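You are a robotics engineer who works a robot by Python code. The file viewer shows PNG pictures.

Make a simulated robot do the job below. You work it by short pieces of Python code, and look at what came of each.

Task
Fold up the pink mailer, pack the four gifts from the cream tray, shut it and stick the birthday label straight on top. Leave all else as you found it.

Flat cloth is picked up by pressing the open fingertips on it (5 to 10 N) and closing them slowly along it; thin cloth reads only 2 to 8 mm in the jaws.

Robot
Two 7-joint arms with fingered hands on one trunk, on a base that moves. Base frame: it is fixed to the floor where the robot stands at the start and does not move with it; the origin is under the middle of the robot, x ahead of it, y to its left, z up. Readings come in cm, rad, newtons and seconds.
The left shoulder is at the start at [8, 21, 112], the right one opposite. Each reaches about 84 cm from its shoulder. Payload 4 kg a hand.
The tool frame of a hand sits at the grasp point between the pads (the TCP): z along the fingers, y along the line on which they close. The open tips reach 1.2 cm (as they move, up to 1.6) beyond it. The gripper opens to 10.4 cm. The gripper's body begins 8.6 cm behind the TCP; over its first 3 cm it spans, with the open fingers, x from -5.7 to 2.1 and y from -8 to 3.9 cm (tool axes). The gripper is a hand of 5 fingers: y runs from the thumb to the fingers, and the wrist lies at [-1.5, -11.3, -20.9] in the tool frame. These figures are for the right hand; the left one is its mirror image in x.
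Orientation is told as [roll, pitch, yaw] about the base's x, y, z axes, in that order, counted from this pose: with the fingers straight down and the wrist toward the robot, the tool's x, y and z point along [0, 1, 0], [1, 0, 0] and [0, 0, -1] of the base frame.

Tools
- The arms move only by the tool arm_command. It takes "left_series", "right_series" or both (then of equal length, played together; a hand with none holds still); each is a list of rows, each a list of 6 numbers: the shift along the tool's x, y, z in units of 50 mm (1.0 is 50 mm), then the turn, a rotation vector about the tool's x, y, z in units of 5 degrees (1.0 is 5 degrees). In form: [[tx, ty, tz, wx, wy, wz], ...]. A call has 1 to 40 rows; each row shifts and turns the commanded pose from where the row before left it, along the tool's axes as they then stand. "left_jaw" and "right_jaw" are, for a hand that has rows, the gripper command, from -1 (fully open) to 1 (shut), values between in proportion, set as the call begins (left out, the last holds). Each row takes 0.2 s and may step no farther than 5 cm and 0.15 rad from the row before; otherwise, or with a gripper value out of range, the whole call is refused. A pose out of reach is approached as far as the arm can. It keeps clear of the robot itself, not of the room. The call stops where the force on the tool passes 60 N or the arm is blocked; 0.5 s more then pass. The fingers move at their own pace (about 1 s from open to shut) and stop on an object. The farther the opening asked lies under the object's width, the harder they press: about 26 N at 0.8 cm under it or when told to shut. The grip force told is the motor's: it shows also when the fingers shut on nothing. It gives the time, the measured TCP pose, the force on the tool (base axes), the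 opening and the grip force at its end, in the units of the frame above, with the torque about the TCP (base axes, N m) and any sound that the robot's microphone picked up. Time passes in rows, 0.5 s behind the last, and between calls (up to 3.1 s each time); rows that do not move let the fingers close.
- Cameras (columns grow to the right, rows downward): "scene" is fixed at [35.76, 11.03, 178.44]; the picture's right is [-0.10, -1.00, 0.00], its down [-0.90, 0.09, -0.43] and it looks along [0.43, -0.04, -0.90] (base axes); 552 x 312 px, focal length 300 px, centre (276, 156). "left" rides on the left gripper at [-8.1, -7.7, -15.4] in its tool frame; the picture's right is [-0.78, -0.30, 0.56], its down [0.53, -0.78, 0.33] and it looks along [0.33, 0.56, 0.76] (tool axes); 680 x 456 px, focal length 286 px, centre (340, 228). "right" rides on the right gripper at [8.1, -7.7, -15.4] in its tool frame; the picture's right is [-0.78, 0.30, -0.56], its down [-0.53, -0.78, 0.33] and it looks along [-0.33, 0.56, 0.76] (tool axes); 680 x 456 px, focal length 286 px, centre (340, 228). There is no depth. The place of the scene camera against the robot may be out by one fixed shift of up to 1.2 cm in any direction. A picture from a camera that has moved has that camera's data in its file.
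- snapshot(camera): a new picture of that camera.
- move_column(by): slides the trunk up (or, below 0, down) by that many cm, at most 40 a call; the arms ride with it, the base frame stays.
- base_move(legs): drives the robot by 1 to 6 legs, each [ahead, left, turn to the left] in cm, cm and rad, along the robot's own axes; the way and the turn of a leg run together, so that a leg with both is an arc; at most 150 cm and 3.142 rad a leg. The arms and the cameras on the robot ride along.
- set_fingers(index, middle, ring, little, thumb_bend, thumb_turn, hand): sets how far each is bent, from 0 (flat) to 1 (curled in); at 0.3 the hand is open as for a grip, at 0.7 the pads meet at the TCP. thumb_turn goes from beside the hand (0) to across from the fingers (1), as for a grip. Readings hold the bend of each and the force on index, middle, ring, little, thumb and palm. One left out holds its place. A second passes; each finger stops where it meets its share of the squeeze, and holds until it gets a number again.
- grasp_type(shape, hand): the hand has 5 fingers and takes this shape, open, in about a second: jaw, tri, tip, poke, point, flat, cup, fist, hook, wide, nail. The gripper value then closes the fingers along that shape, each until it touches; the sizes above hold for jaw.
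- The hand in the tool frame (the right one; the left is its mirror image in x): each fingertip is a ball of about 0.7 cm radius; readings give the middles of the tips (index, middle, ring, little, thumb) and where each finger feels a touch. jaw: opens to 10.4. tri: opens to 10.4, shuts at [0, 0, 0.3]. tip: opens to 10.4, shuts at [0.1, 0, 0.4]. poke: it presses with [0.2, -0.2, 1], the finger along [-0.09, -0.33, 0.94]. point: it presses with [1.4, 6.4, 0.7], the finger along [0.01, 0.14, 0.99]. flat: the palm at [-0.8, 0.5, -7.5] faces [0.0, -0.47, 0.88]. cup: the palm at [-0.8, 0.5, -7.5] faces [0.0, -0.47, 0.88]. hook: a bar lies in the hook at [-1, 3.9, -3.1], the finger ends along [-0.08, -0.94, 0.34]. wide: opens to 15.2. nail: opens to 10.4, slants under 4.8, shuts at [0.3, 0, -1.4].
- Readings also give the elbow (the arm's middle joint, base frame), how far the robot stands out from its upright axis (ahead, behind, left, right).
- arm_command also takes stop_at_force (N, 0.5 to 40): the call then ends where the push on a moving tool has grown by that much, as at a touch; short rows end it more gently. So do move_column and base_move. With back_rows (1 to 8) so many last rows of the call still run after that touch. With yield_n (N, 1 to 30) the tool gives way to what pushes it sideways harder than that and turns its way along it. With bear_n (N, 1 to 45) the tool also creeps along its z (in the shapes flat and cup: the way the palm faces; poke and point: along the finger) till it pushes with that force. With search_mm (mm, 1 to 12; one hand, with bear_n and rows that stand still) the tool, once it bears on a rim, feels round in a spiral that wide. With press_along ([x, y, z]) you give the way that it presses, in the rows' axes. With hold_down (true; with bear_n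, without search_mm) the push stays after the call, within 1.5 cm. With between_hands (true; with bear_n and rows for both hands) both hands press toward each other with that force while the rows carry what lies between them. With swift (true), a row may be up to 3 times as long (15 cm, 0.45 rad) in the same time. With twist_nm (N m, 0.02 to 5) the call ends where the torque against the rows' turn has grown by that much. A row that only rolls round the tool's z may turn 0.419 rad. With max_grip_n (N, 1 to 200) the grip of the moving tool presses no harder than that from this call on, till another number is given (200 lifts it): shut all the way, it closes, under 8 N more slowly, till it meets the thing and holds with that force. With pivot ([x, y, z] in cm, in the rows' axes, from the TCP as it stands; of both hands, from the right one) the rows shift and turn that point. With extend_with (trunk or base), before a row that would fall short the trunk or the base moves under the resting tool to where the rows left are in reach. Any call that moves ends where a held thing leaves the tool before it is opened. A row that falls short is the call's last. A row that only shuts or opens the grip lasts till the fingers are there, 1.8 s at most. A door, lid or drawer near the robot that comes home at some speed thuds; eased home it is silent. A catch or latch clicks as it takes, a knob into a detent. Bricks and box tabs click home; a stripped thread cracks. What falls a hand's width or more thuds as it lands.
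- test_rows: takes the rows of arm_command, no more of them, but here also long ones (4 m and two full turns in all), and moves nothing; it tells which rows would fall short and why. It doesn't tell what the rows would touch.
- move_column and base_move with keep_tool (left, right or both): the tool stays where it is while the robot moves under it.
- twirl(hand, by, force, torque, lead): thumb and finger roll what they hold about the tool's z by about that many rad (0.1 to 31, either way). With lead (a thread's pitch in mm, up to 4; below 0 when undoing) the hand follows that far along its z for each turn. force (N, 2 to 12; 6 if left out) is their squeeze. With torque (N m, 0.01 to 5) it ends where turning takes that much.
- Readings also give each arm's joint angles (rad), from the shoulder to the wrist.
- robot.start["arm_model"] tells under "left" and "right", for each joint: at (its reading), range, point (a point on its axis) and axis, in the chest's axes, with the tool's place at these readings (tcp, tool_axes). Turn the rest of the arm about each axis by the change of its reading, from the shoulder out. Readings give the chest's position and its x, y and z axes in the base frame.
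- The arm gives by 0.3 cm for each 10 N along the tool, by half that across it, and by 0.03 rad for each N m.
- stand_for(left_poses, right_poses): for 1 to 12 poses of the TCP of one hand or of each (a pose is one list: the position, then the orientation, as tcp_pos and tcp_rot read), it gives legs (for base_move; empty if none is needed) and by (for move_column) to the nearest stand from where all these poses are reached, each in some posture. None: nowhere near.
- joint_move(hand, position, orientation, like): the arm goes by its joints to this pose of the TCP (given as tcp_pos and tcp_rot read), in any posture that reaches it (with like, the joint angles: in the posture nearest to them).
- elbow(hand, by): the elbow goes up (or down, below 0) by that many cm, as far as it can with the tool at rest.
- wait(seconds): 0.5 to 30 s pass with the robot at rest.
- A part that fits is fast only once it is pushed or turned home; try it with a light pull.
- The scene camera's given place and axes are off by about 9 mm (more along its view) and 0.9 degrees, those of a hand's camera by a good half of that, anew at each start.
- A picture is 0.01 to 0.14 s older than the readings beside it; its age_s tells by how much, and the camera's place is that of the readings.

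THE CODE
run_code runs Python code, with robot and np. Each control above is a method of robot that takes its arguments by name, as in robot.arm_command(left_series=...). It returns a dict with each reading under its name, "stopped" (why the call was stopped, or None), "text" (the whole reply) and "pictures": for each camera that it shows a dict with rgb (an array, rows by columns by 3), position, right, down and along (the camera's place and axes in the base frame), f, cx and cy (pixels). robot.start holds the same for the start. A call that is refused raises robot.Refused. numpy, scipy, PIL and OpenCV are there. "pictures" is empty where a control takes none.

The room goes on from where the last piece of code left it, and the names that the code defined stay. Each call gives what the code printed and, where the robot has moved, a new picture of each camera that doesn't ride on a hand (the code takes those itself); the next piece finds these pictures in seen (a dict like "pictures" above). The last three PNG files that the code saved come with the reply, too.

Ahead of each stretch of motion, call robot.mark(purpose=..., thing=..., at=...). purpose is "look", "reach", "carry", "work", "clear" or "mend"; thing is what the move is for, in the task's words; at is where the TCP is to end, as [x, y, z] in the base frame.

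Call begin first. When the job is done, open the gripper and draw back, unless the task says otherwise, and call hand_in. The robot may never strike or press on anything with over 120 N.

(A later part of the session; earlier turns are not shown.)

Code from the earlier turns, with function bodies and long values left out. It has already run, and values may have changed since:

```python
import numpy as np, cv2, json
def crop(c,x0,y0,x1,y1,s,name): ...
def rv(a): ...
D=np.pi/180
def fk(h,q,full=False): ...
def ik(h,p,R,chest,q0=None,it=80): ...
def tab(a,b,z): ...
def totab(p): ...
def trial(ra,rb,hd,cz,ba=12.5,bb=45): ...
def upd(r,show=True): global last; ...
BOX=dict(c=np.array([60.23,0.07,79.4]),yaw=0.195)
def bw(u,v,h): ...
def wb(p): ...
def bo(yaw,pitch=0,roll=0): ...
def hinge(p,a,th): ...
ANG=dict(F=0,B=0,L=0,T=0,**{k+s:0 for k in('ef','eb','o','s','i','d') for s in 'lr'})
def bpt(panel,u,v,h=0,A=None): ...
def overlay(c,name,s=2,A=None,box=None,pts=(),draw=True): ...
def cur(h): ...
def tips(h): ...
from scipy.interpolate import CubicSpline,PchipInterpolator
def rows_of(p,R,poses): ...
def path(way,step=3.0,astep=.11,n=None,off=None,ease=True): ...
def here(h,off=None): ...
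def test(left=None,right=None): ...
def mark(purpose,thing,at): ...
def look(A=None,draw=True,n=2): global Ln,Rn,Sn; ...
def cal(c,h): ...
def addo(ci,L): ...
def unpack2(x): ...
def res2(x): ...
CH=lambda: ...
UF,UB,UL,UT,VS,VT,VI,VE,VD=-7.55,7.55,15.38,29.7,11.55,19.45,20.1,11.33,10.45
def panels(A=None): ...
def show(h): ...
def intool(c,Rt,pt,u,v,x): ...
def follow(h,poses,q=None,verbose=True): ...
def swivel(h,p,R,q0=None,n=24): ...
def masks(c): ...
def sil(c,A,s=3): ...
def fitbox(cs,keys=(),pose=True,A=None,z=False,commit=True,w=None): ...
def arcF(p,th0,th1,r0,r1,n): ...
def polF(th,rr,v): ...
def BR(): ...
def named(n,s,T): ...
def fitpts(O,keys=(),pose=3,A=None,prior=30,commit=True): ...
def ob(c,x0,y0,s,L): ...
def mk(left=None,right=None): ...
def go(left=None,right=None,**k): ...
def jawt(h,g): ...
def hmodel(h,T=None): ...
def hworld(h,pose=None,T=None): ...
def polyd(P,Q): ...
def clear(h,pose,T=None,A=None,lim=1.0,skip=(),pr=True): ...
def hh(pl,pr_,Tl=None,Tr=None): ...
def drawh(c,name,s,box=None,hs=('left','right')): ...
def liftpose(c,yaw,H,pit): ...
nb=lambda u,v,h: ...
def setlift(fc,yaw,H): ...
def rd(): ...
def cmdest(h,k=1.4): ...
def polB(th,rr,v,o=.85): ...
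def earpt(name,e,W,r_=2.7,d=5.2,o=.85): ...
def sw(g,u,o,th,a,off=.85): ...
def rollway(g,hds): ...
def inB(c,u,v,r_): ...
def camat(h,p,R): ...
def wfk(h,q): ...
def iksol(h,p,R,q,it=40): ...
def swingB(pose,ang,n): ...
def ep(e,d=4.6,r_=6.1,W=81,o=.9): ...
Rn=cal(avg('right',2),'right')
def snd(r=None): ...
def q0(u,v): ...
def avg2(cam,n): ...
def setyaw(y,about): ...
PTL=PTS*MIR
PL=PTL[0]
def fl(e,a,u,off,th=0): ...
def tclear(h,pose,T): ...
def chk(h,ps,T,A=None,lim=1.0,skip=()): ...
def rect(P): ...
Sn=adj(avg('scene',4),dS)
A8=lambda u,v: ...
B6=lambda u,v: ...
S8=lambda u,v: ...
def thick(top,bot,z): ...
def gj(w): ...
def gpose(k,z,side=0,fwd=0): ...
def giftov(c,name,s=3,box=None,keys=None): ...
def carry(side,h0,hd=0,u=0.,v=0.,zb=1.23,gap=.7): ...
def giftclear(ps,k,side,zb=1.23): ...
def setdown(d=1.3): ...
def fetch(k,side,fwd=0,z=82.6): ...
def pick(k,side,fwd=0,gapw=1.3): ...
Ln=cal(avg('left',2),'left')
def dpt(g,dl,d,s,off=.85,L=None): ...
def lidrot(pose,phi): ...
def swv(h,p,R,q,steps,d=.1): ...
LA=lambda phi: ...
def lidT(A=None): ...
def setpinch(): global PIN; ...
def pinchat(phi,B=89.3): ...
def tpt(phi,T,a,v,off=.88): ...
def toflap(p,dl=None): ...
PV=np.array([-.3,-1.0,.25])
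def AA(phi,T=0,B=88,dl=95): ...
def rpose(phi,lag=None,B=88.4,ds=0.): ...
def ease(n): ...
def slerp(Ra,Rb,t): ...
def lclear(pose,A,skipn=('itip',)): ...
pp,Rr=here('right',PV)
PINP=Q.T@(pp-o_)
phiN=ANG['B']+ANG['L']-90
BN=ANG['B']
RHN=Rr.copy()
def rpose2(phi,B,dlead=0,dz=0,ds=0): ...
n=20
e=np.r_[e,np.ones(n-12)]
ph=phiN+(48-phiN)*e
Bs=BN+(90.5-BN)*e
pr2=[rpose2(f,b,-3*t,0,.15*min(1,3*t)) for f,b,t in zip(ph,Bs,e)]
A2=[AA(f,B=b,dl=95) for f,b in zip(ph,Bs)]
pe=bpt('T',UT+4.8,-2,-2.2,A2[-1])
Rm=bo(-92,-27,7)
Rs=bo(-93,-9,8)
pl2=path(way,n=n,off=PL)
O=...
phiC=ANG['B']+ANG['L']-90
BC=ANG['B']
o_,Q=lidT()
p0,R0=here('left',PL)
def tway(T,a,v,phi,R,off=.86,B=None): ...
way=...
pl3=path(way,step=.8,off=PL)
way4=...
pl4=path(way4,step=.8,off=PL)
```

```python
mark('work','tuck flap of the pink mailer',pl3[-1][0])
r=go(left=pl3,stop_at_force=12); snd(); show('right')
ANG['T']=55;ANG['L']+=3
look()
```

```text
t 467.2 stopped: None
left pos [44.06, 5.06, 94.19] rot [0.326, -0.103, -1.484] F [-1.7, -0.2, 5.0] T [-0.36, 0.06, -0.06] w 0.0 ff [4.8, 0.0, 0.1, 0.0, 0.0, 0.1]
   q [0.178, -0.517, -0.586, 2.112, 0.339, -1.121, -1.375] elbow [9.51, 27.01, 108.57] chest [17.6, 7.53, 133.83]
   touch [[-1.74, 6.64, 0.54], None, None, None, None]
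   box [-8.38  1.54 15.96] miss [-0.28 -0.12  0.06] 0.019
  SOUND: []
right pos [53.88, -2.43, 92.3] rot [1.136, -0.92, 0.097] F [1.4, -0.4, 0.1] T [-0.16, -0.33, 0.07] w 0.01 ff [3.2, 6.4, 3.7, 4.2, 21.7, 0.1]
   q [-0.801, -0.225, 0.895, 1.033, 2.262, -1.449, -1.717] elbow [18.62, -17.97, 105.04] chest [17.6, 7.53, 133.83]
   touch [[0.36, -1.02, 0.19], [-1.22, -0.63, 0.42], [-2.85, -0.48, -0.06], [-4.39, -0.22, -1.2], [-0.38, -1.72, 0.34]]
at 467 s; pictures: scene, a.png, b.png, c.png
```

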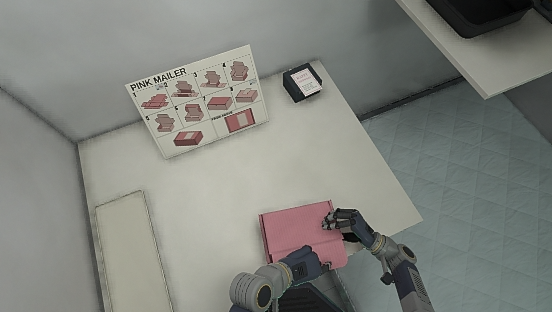

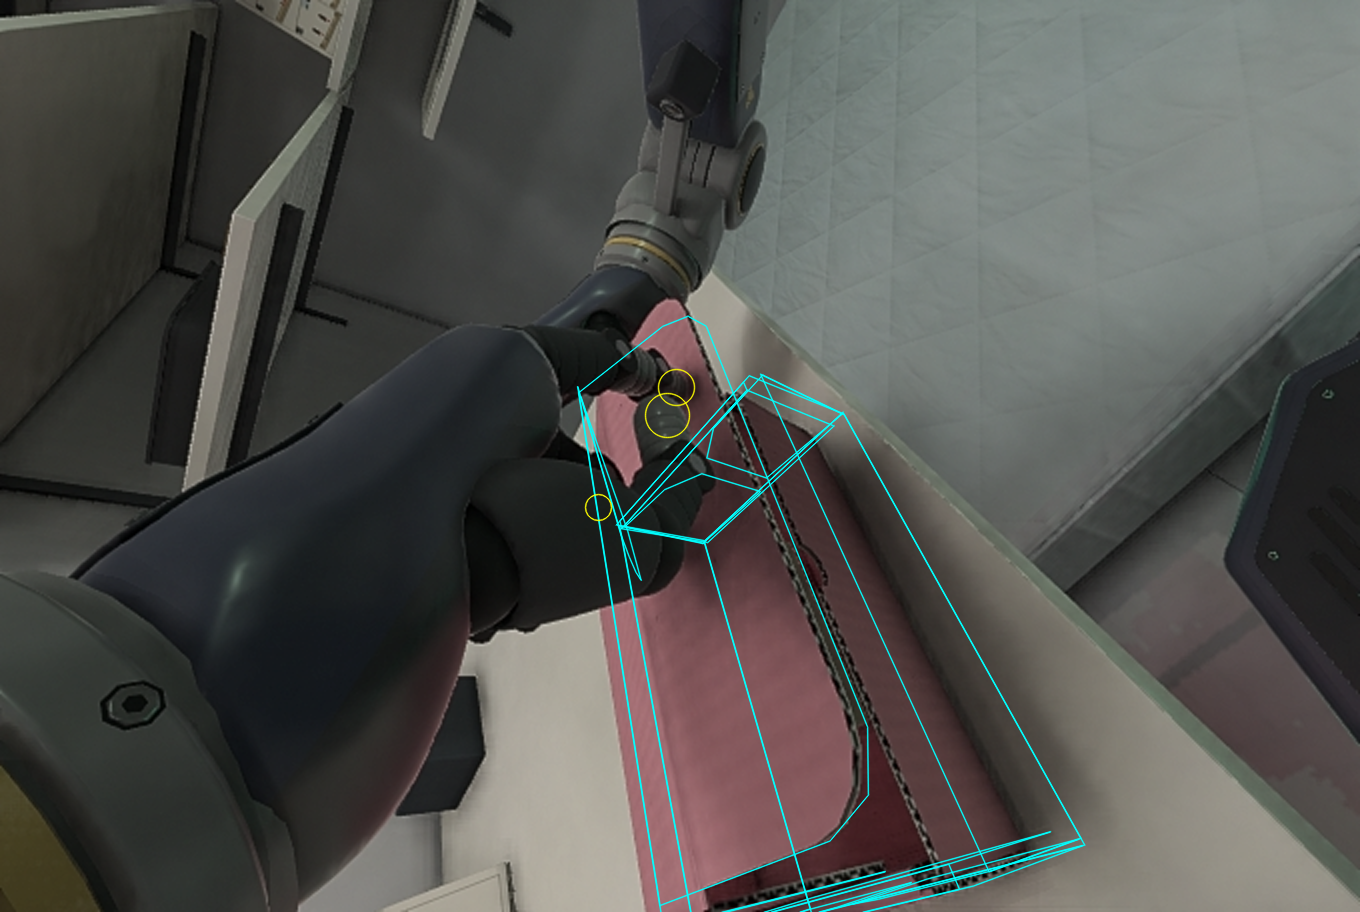

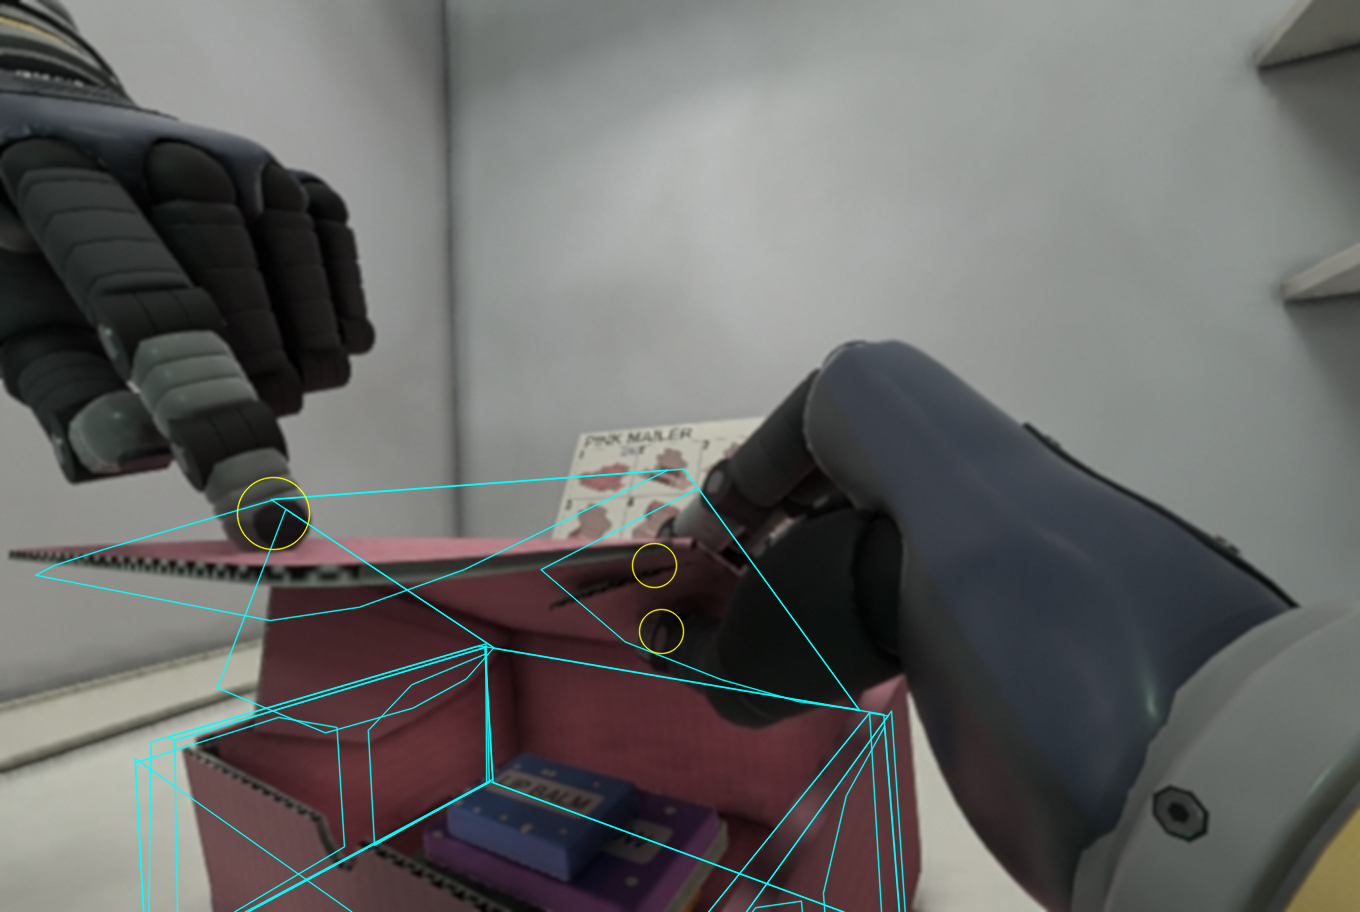

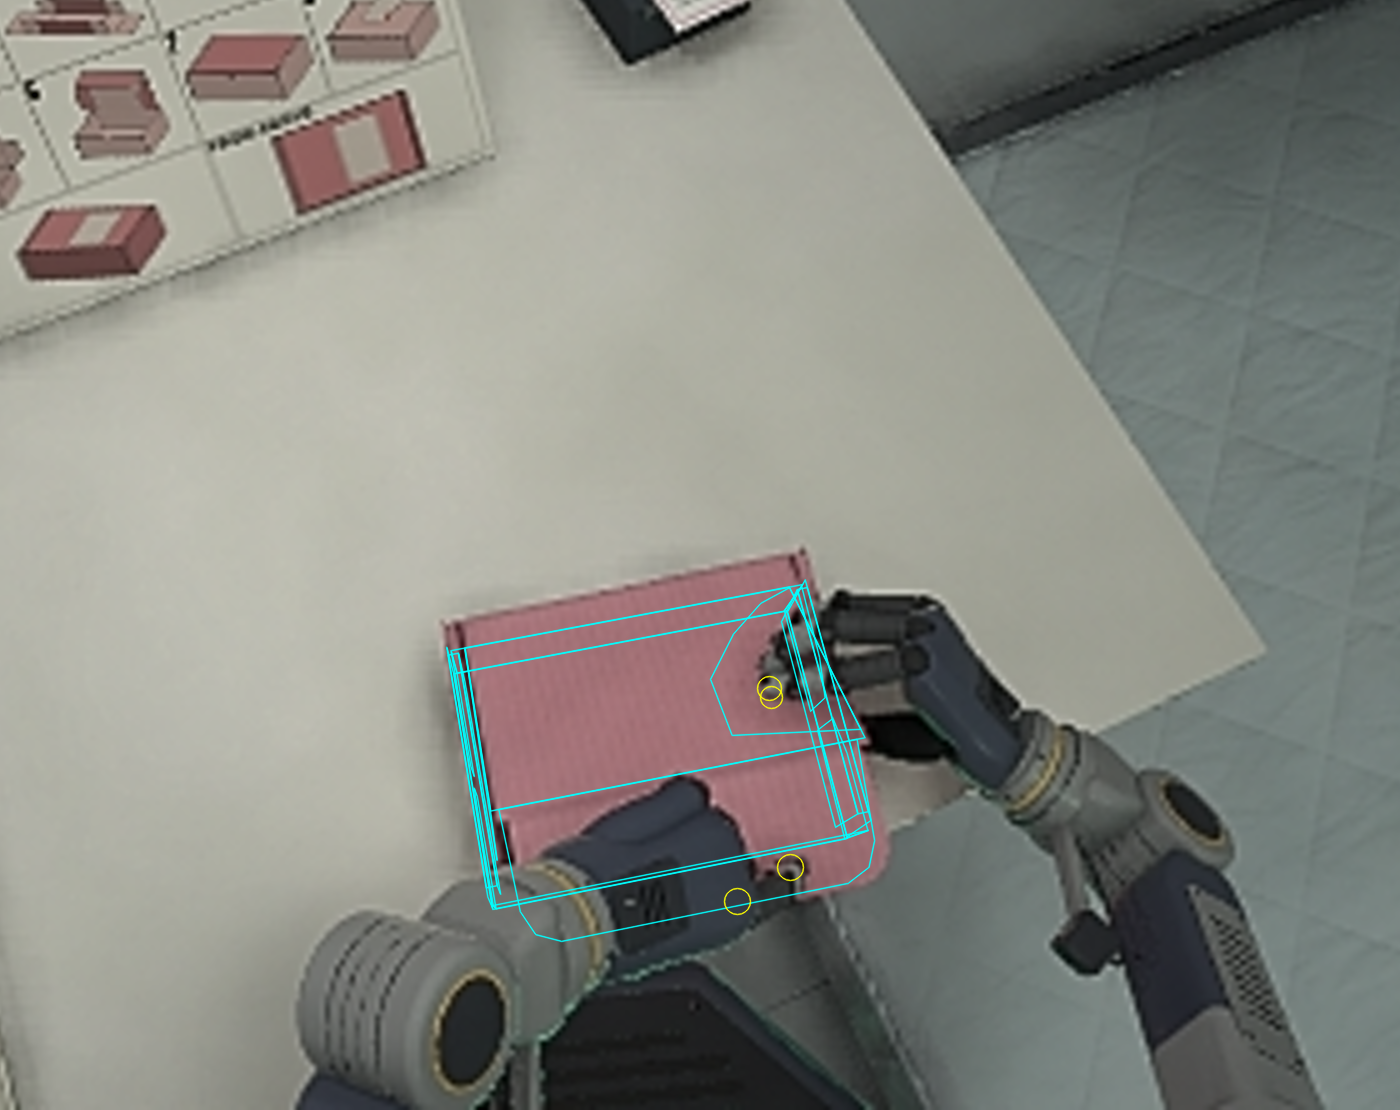

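```python
crop(Rn,0,250,250,456,5,'a.png'); crop(Rn,240,250,480,456,5,'b.png'); crop(Ln,280,130,560,456,4,'c.png')
```

```text
at 467 s; pictures: a.png, b.png, c.png
```

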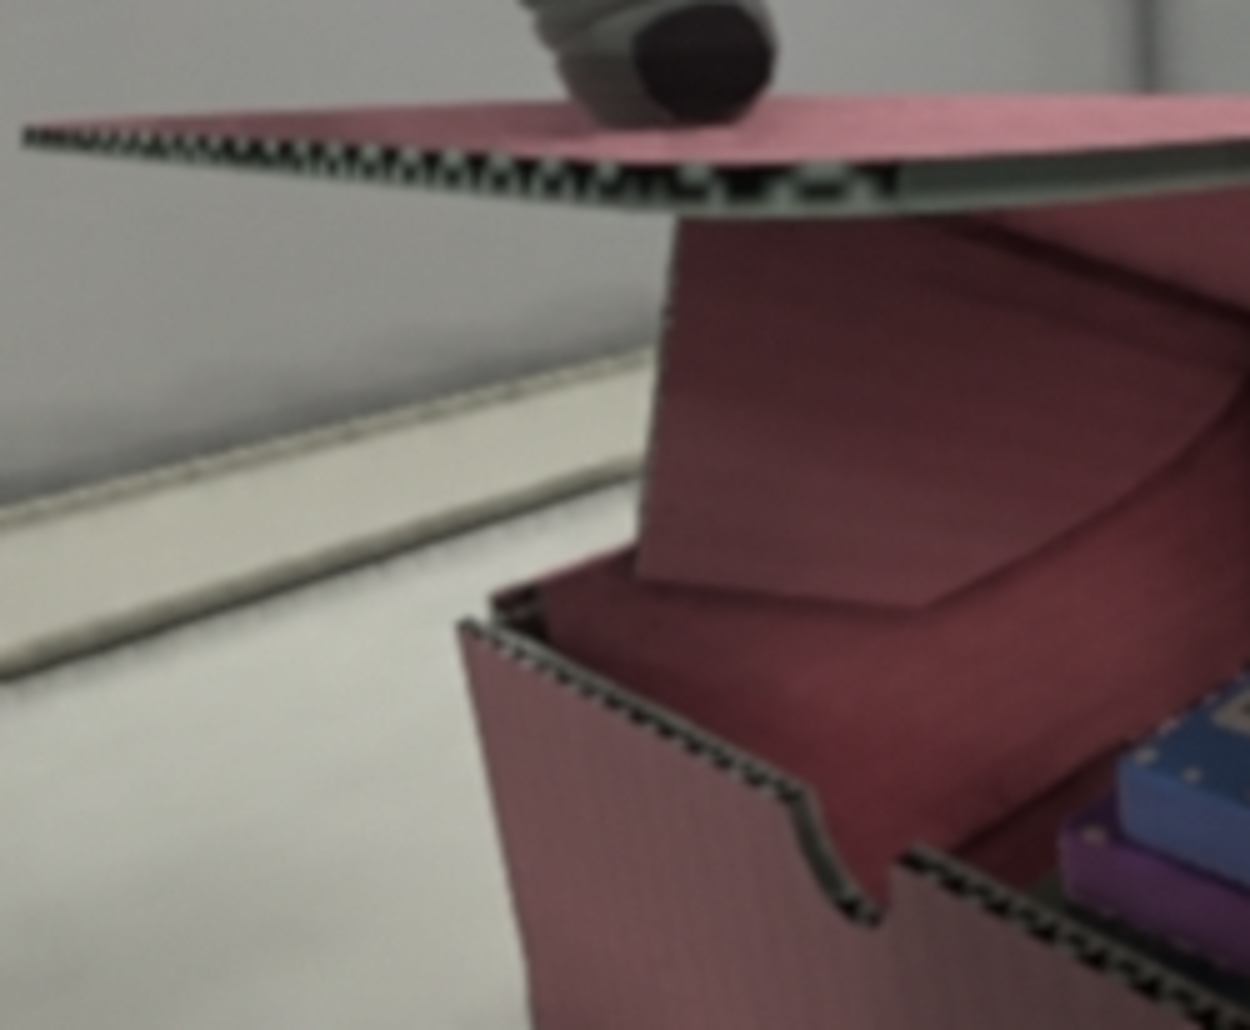

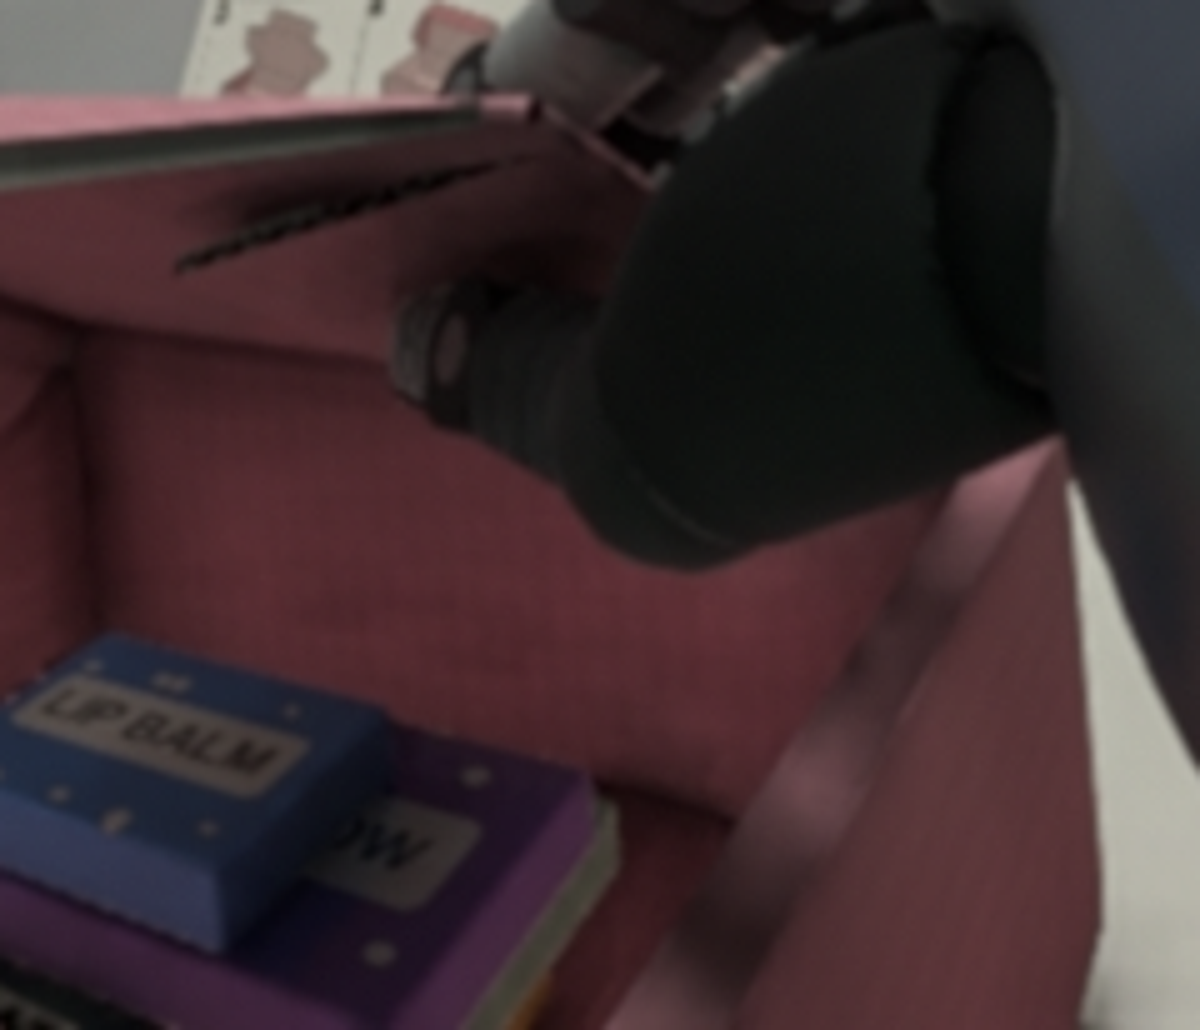

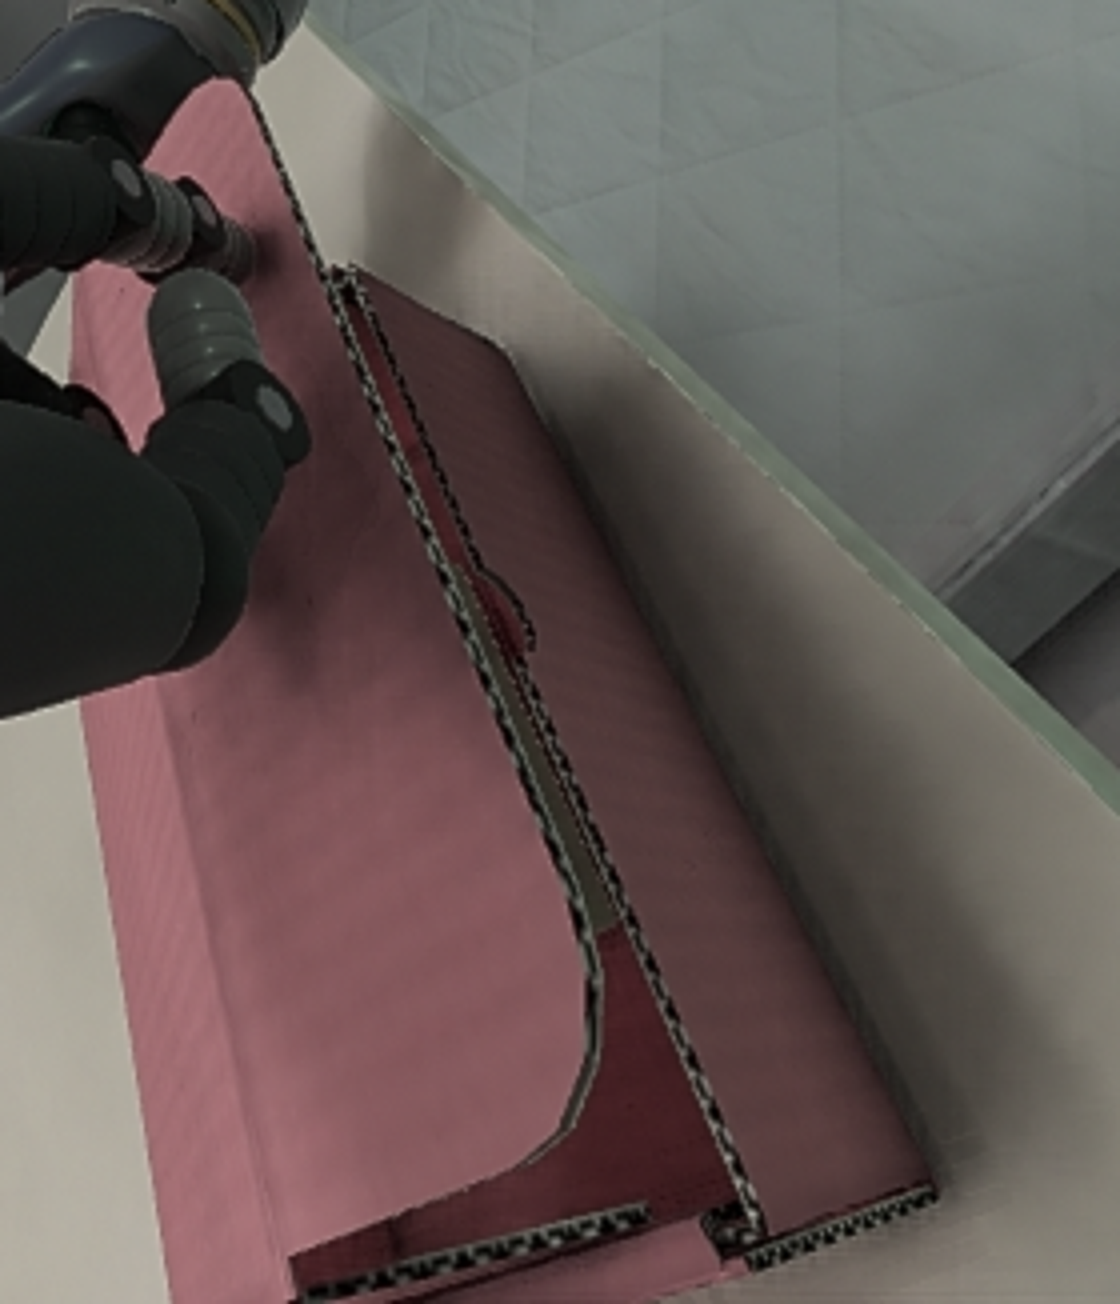

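```python
O=ob(Sn,170,90,5,[('tb',1,441,622),('tb',-1,804,548)])+ob(Rn,0,250,5,[('dA',1,638,580),('dB',1,925,606),('fw',1,463,626),('tf',1,492,600),('fn',1,797,790),('fn',-1,905,856)])+ob(Rn,240,250,5,[('tuck',-1,537,106),('dA',-1,178,268),('notch',1,76,326),('tb',-1,1060,436),('sb',-1,1100,915)])+ob(Ln,280,130,4,[('fw',-1,352,268),('fw',1,760,1232),('sf',1,937,1186),('sf',-1,505,348),('dA',1,648,1212),('tk',1,590,1080),('tk',-1,222,78),('fn',-1,480,570),('fn',1,522,655),('tf',1,748,1262)])
ANG.update(T=25,L=60)
a=fitpts(O,keys=('B','L','dl','dr','F','T'),pose=6)
o_,Q=lidT(); print('pinch',Q.T@(here('right',PV)[0]-o_)-[UL,0,0],'in lid',np.array([Q.T@(p-o_)-[UL,0,0] for p in tips('right')]).round(2))
def totuck(p):
    T=panels()[1]['T']; q=np.linalg.inv(T)@np.r_[wb(p),1]; return np.array([q[0]-UT,q[1],q[2]]).round(2)
print('finger',totuck(tips('left')[0]))
print('corners z',[round(bw(u,v,0)[2]-78.23,2) for u in(-7.55,7.55) for v in(-11.5,11.5)])
clear('right',None,None,None,2,('L','dr'))
overlay(Ln,'a.png');overlay(Rn,'b.png');overlay(Sn,'c.png',5,box=(170,90,450,312))
```

```text
rms cm 0.19 c [54.71  4.34 78.68] yaw 0.106 tilt deg [-3.8 -0.8] {'B': '94+-1', 'L': '56+-1', 'dl': '88+-1', 'dr': '172+-2', 'F': '87+-1', 'T': '19+-2'}
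  worst [('sf', 1, np.float64(0.58)), ('tf', 1, np.float64(0.49)), ('fw', 1, np.float64(0.43)), ('tb', -1, np.float64(0.36))]
pinch [ 9.37161354 -6.72281862 -0.06069158] in lid [[10.05 -6.51 -0.77]
 [ 8.54 -7.08 -0.72]
 [ 7.02 -7.99 -0.72]
 [ 6.19 -9.72 -0.69]
 [ 9.33 -6.77  1.09]]
finger [ 5.71 -4.71 -0.32]
corners z [np.float64(0.12), np.float64(-0.22), np.float64(1.12), np.float64(0.78)]
right [('T', 'thumb', np.float64(1.7))]
at 467 s; pictures: a.png, b.png, c.png
```

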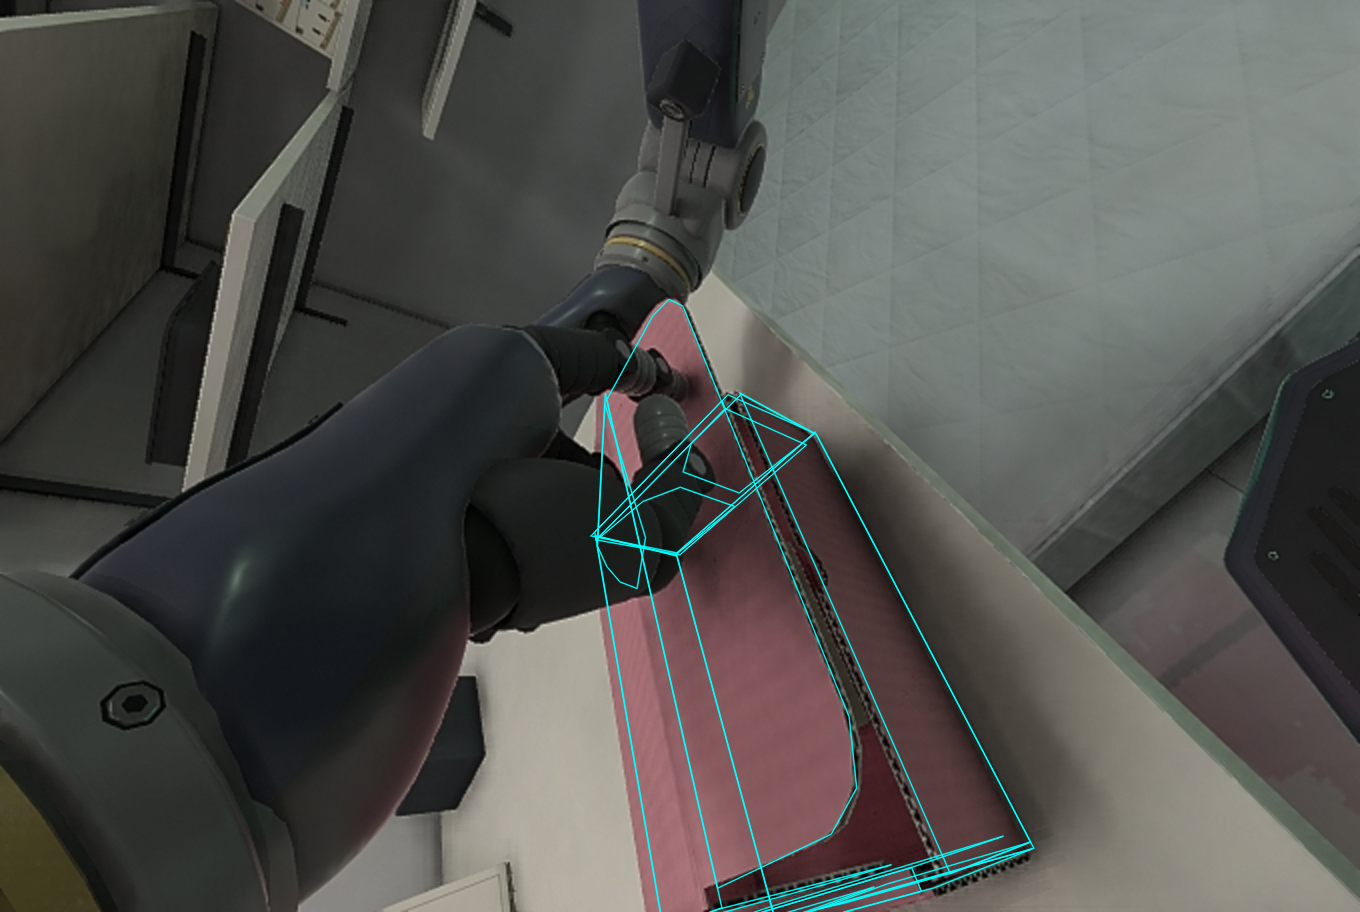

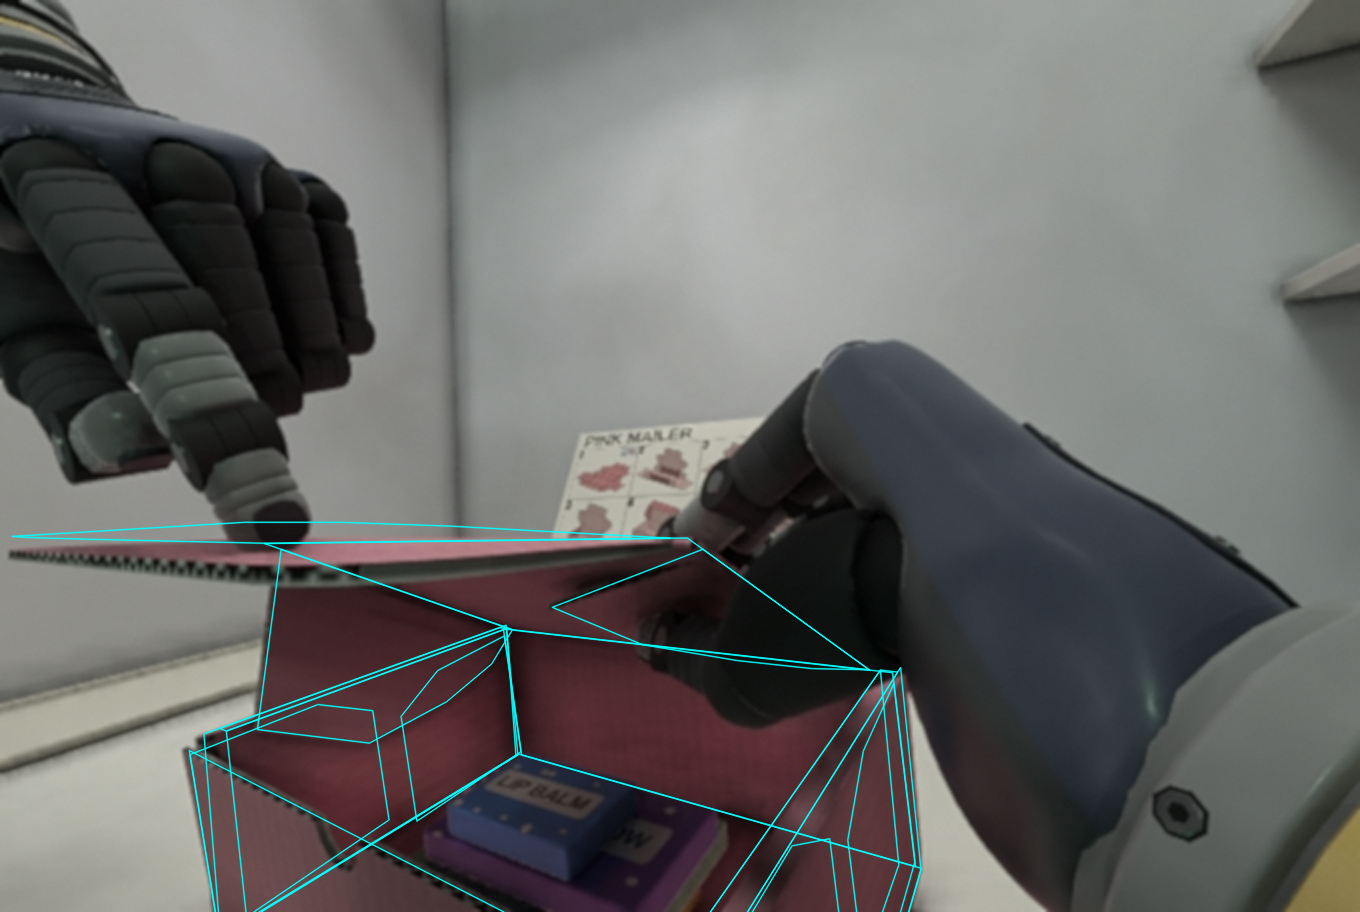

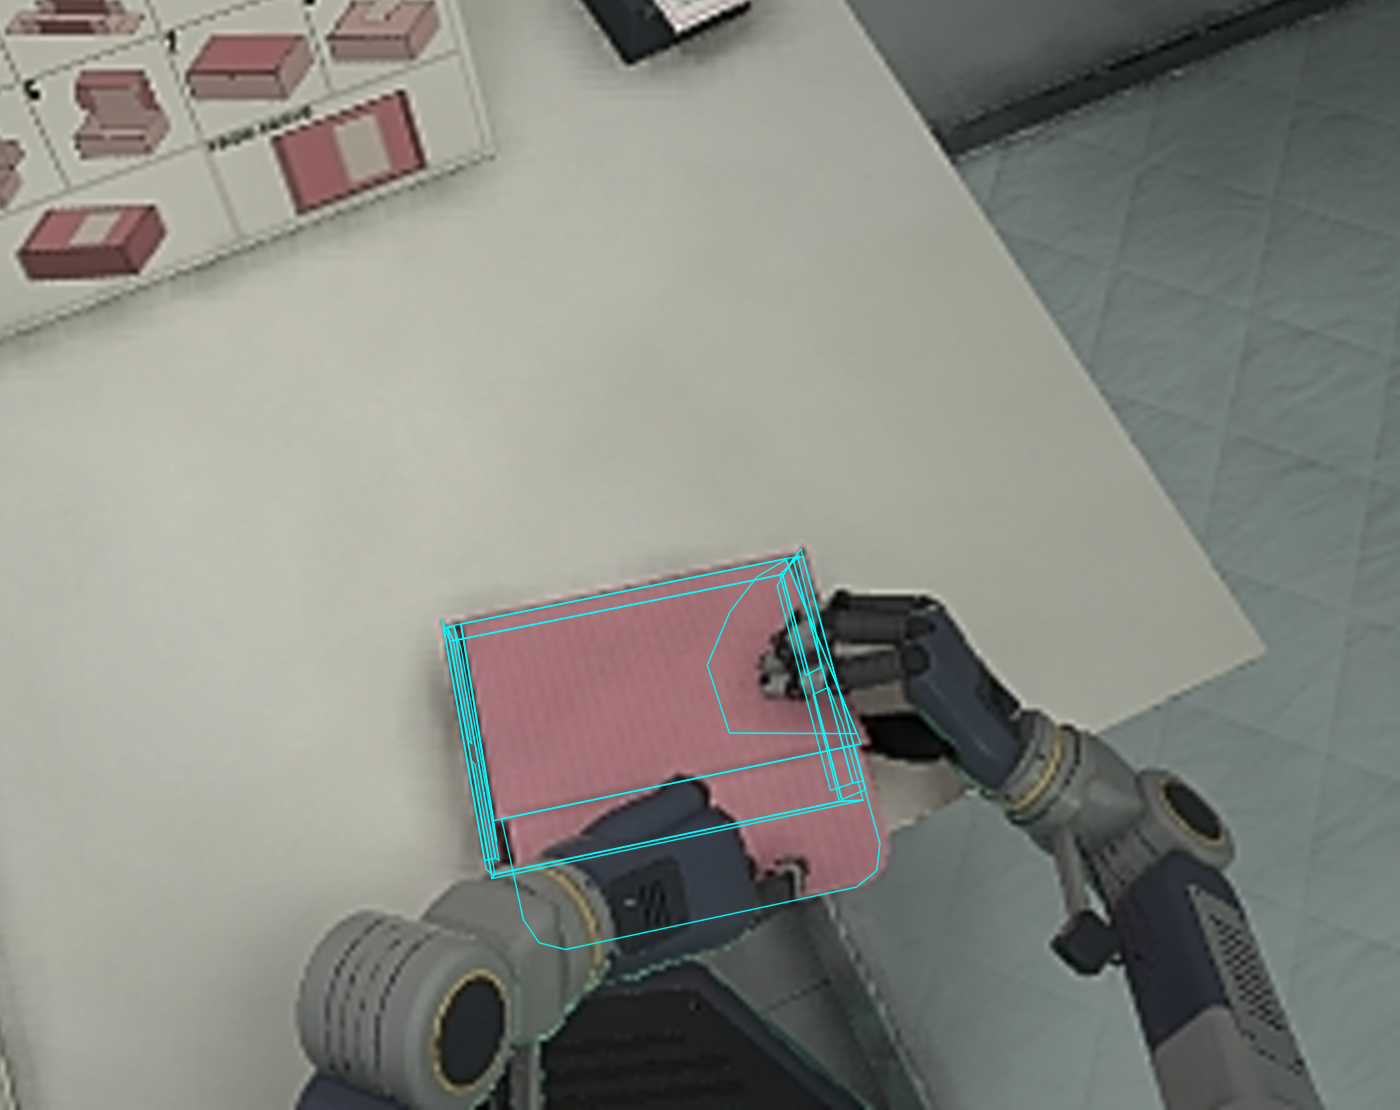

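```python
fe=bw(-7.55,0,0); yw=BOX['yaw']
o_,Q=lidT(); sdir=Q[:,0]; Ru=rv([0,0,yw]); sw=Ru.T@sdir; phiW=np.degrees(np.arctan2(-sw[0],sw[2])); print('phiW',phiW)
TILTED=dict(c=BOX['c'].copy(),tilt=BOX['tilt'].copy(),A=dict(ANG))
BOX['c']=np.r_[fe[:2]+7.55*np.array([np.cos(yw),np.sin(yw)]),78.23]; BOX['tilt']=np.zeros(2); print(BOX)
pp,Rr=here('right',PV); Pb=wb(pp); print('pinch',Pb,'finger',wb(tips('left')[0]))
phiE=48.; o_,Q=lidT(AA(phiE,B=92)); Pe=wb(o_+Q@[UL+9.05,-6.72,.3]); Pe[1]=Pb[1]; print('pinch end',Pe)
def fing(k,T,a,v=-4.75,off=.86):
    "k: share of the lid's extra turn in the pinch"
    P=Pe+(Pb-Pe)*k; f=(phiE+(phiW-phiE)*k)*D; s=np.array([-np.sin(f),0,np.cos(f)]); nn=np.array([-np.cos(f),0,-np.sin(f)])
    C=P+s*(14.32-(9.05+.32*k))-nn*(.3-.36*k); g=f+T*D
    q=C+a*np.array([-np.sin(g),0,np.cos(g)])-off*np.array([-np.cos(g),0,-np.sin(g)]); q[1]=v
    return q,P,C
print(fing(1,24,5.7))
p0,R0=here('left',PL)
KS=[(1,24,5.7),(.82,45,5.65),(.62,62,5.55),(.42,78,5.35),(.22,94,5.1),(.05,110,4.85)]
RL=[R0,bo(-90,-5,21),bo(-89,-5,23),bo(-88,-4,26),bo(-87,-4,28),bo(-86,-4,30)]
n=16; tt=ease(n)*(len(KS)-1); KK=PchipInterpolator(np.arange(len(KS)),np.array(KS))(tt)
d0=p0-bw(*fing(*KS[0])[0]); print('start offset',d0)
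pl4=[];pr4=[]
for t,k in zip(tt,KK):
    q,P,C=fing(*k); i=min(int(t),len(KS)-2); R=slerp(RL[i],RL[i+1],t-i)
    pl4.append((bw(*q)+d0*max(0,1-t/2)-R@PL,R)); pr4.append((bw(*P)-Rr@PV,Rr))
print(np.array([wb(p+R@PL) for p,R in pl4]).round(1)[::2])
follow('left',pl4);follow('right',pr4);print(robot.test_rows(**mk(pl4,pr4))['text'][:60]); print(min(hh(a,b,PTL,None) for a,b in zip(pl4,pr4)), lclear(pl4[-1],AA(49,110,B=92)))
```

```text
phiW 63.511459139295724
{'c': array([54.72911074,  4.33771132, 78.23      ]), 'yaw': np.float64(0.10621940192941241), 'tilt': array([0., 0.])}
pinch [-1.86646361 -6.53636202 13.04576599] finger [-11.95005466  -4.46358907  16.19644378]
pinch end [ 0.35053709 -6.53636202 13.65791872]
(array([-11.98087512,  -4.75      ,  16.30653826]), array([-1.86646361, -6.53636202, 13.04576599]), array([-6.32359148, -6.53636202, 15.19985772]))
start offset [-0.00178278  0.2009565  -0.07257156]
[[-11.9  -4.6  15.9]
 [-11.7  -4.6  15.2]
 [-11.2  -4.7  14.5]
 [-10.4  -4.8  14. ]
 [ -9.4  -4.8  13.6]
 [ -8.2  -4.8  13.3]
 [ -7.2  -4.8  13.2]
 [ -6.4  -4.8  13.1]]
left min margin 0.47 joint 4 at row 0; maxerr 0.0 end q [ 0.21 -0.5  -0.62  1.96  0.23 -0.81 -1.41] elbow [ 10.  26. 108.] elbow zmin 108 bmax 74
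right min margin 0.54 joint 6 at row 15; maxerr 0.0 end q [-0.85 -0.15  1.03  1.01  2.16 -1.47 -1.66] elbow [ 20. -16. 104.] elbow zmin 104 bmax 29
every row is in reach
left fingertips at the last pose, as n
(np.float64(3.9), 'itip', 'thumb') (1.6, 'L', 'rf')
at 467 s; pictures: scene
```

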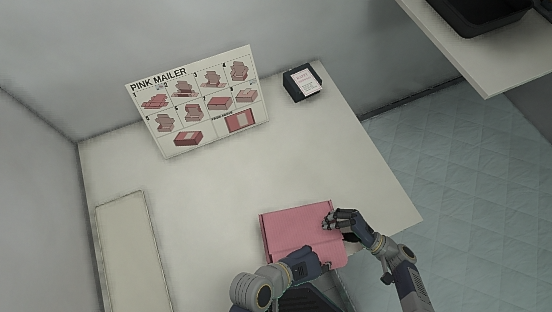

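```python
def tuckrows(t0,t1,n,d0):
    tt=t0+(t1-t0)*ease(n); KK=PchipInterpolator(np.arange(len(KS)),np.array(KS))(tt); pl=[];pr=[]
    for t,k in zip(tt,KK):
        q,P,C=fing(*k); i=min(int(t),len(KS)-2); R=slerp(RL[i],RL[i+1],t-i)
        pl.append((bw(*q)+d0*max(0,1-(t-t0)/2)-R@PL,R)); pr.append((bw(*P)-Rr@PV,Rr))
    return pl,pr,KK[-1]
pl4,pr4,kk=tuckrows(0,2.6,9,d0)
mark('work','tuck flap of the pink mailer',pl4[-1][0])
r=go(left=pl4,right=pr4,stop_at_force=10); snd()
print(kk); ANG.update(T=kk[1],B=94,L=48+kk[0]*15.5-4)
look()
```

```text
t 469.5 stopped: None
left pos [45.99, 5.3, 92.1] rot [0.434, -0.074, -1.437] F [-2.4, 1.9, 3.1] T [-0.25, 0.02, -0.15] w 9.62 ff [4.5, 0.1, 0.0, 0.0, 0.0, 0.1]
   q [0.164, -0.545, -0.592, 2.035, 0.258, -0.92, -1.401] elbow [8.62, 26.76, 108.83] chest [17.62, 7.57, 133.83]
   touch [[-1.09, 6.64, 0.5], None, None, None, None]
   box [-8.59  1.88 13.87] miss [0.08 0.17 0.13] 0.003
right pos [55.04, -2.3, 92.47] rot [1.142, -0.919, 0.091] F [2.8, -2.3, 0.3] T [-0.09, -0.19, 0.09] w 0.01 ff [3.7, 9.6, 2.3, 0.8, 18.9, 0.1]
   q [-0.819, -0.187, 0.958, 1.023, 2.213, -1.457, -1.686] elbow [19.86, -17.07, 104.41] chest [17.62, 7.57, 133.83]
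   touch [[0.46, -0.68, 0.39], [-1.24, -0.64, 0.39], [-2.8, -0.45, -0.07], [-4.4, -0.34, -1.22], [-0.26, -1.51, 0.27]]
   box [-0.39 -6.63 14.24] miss [ 0.06  0.01 -0.14] 0.004
  SOUND: []
[ 0.5        71.64654545  5.4396    ]
at 470 s; pictures: scene, a.png, b.png, c.png
```

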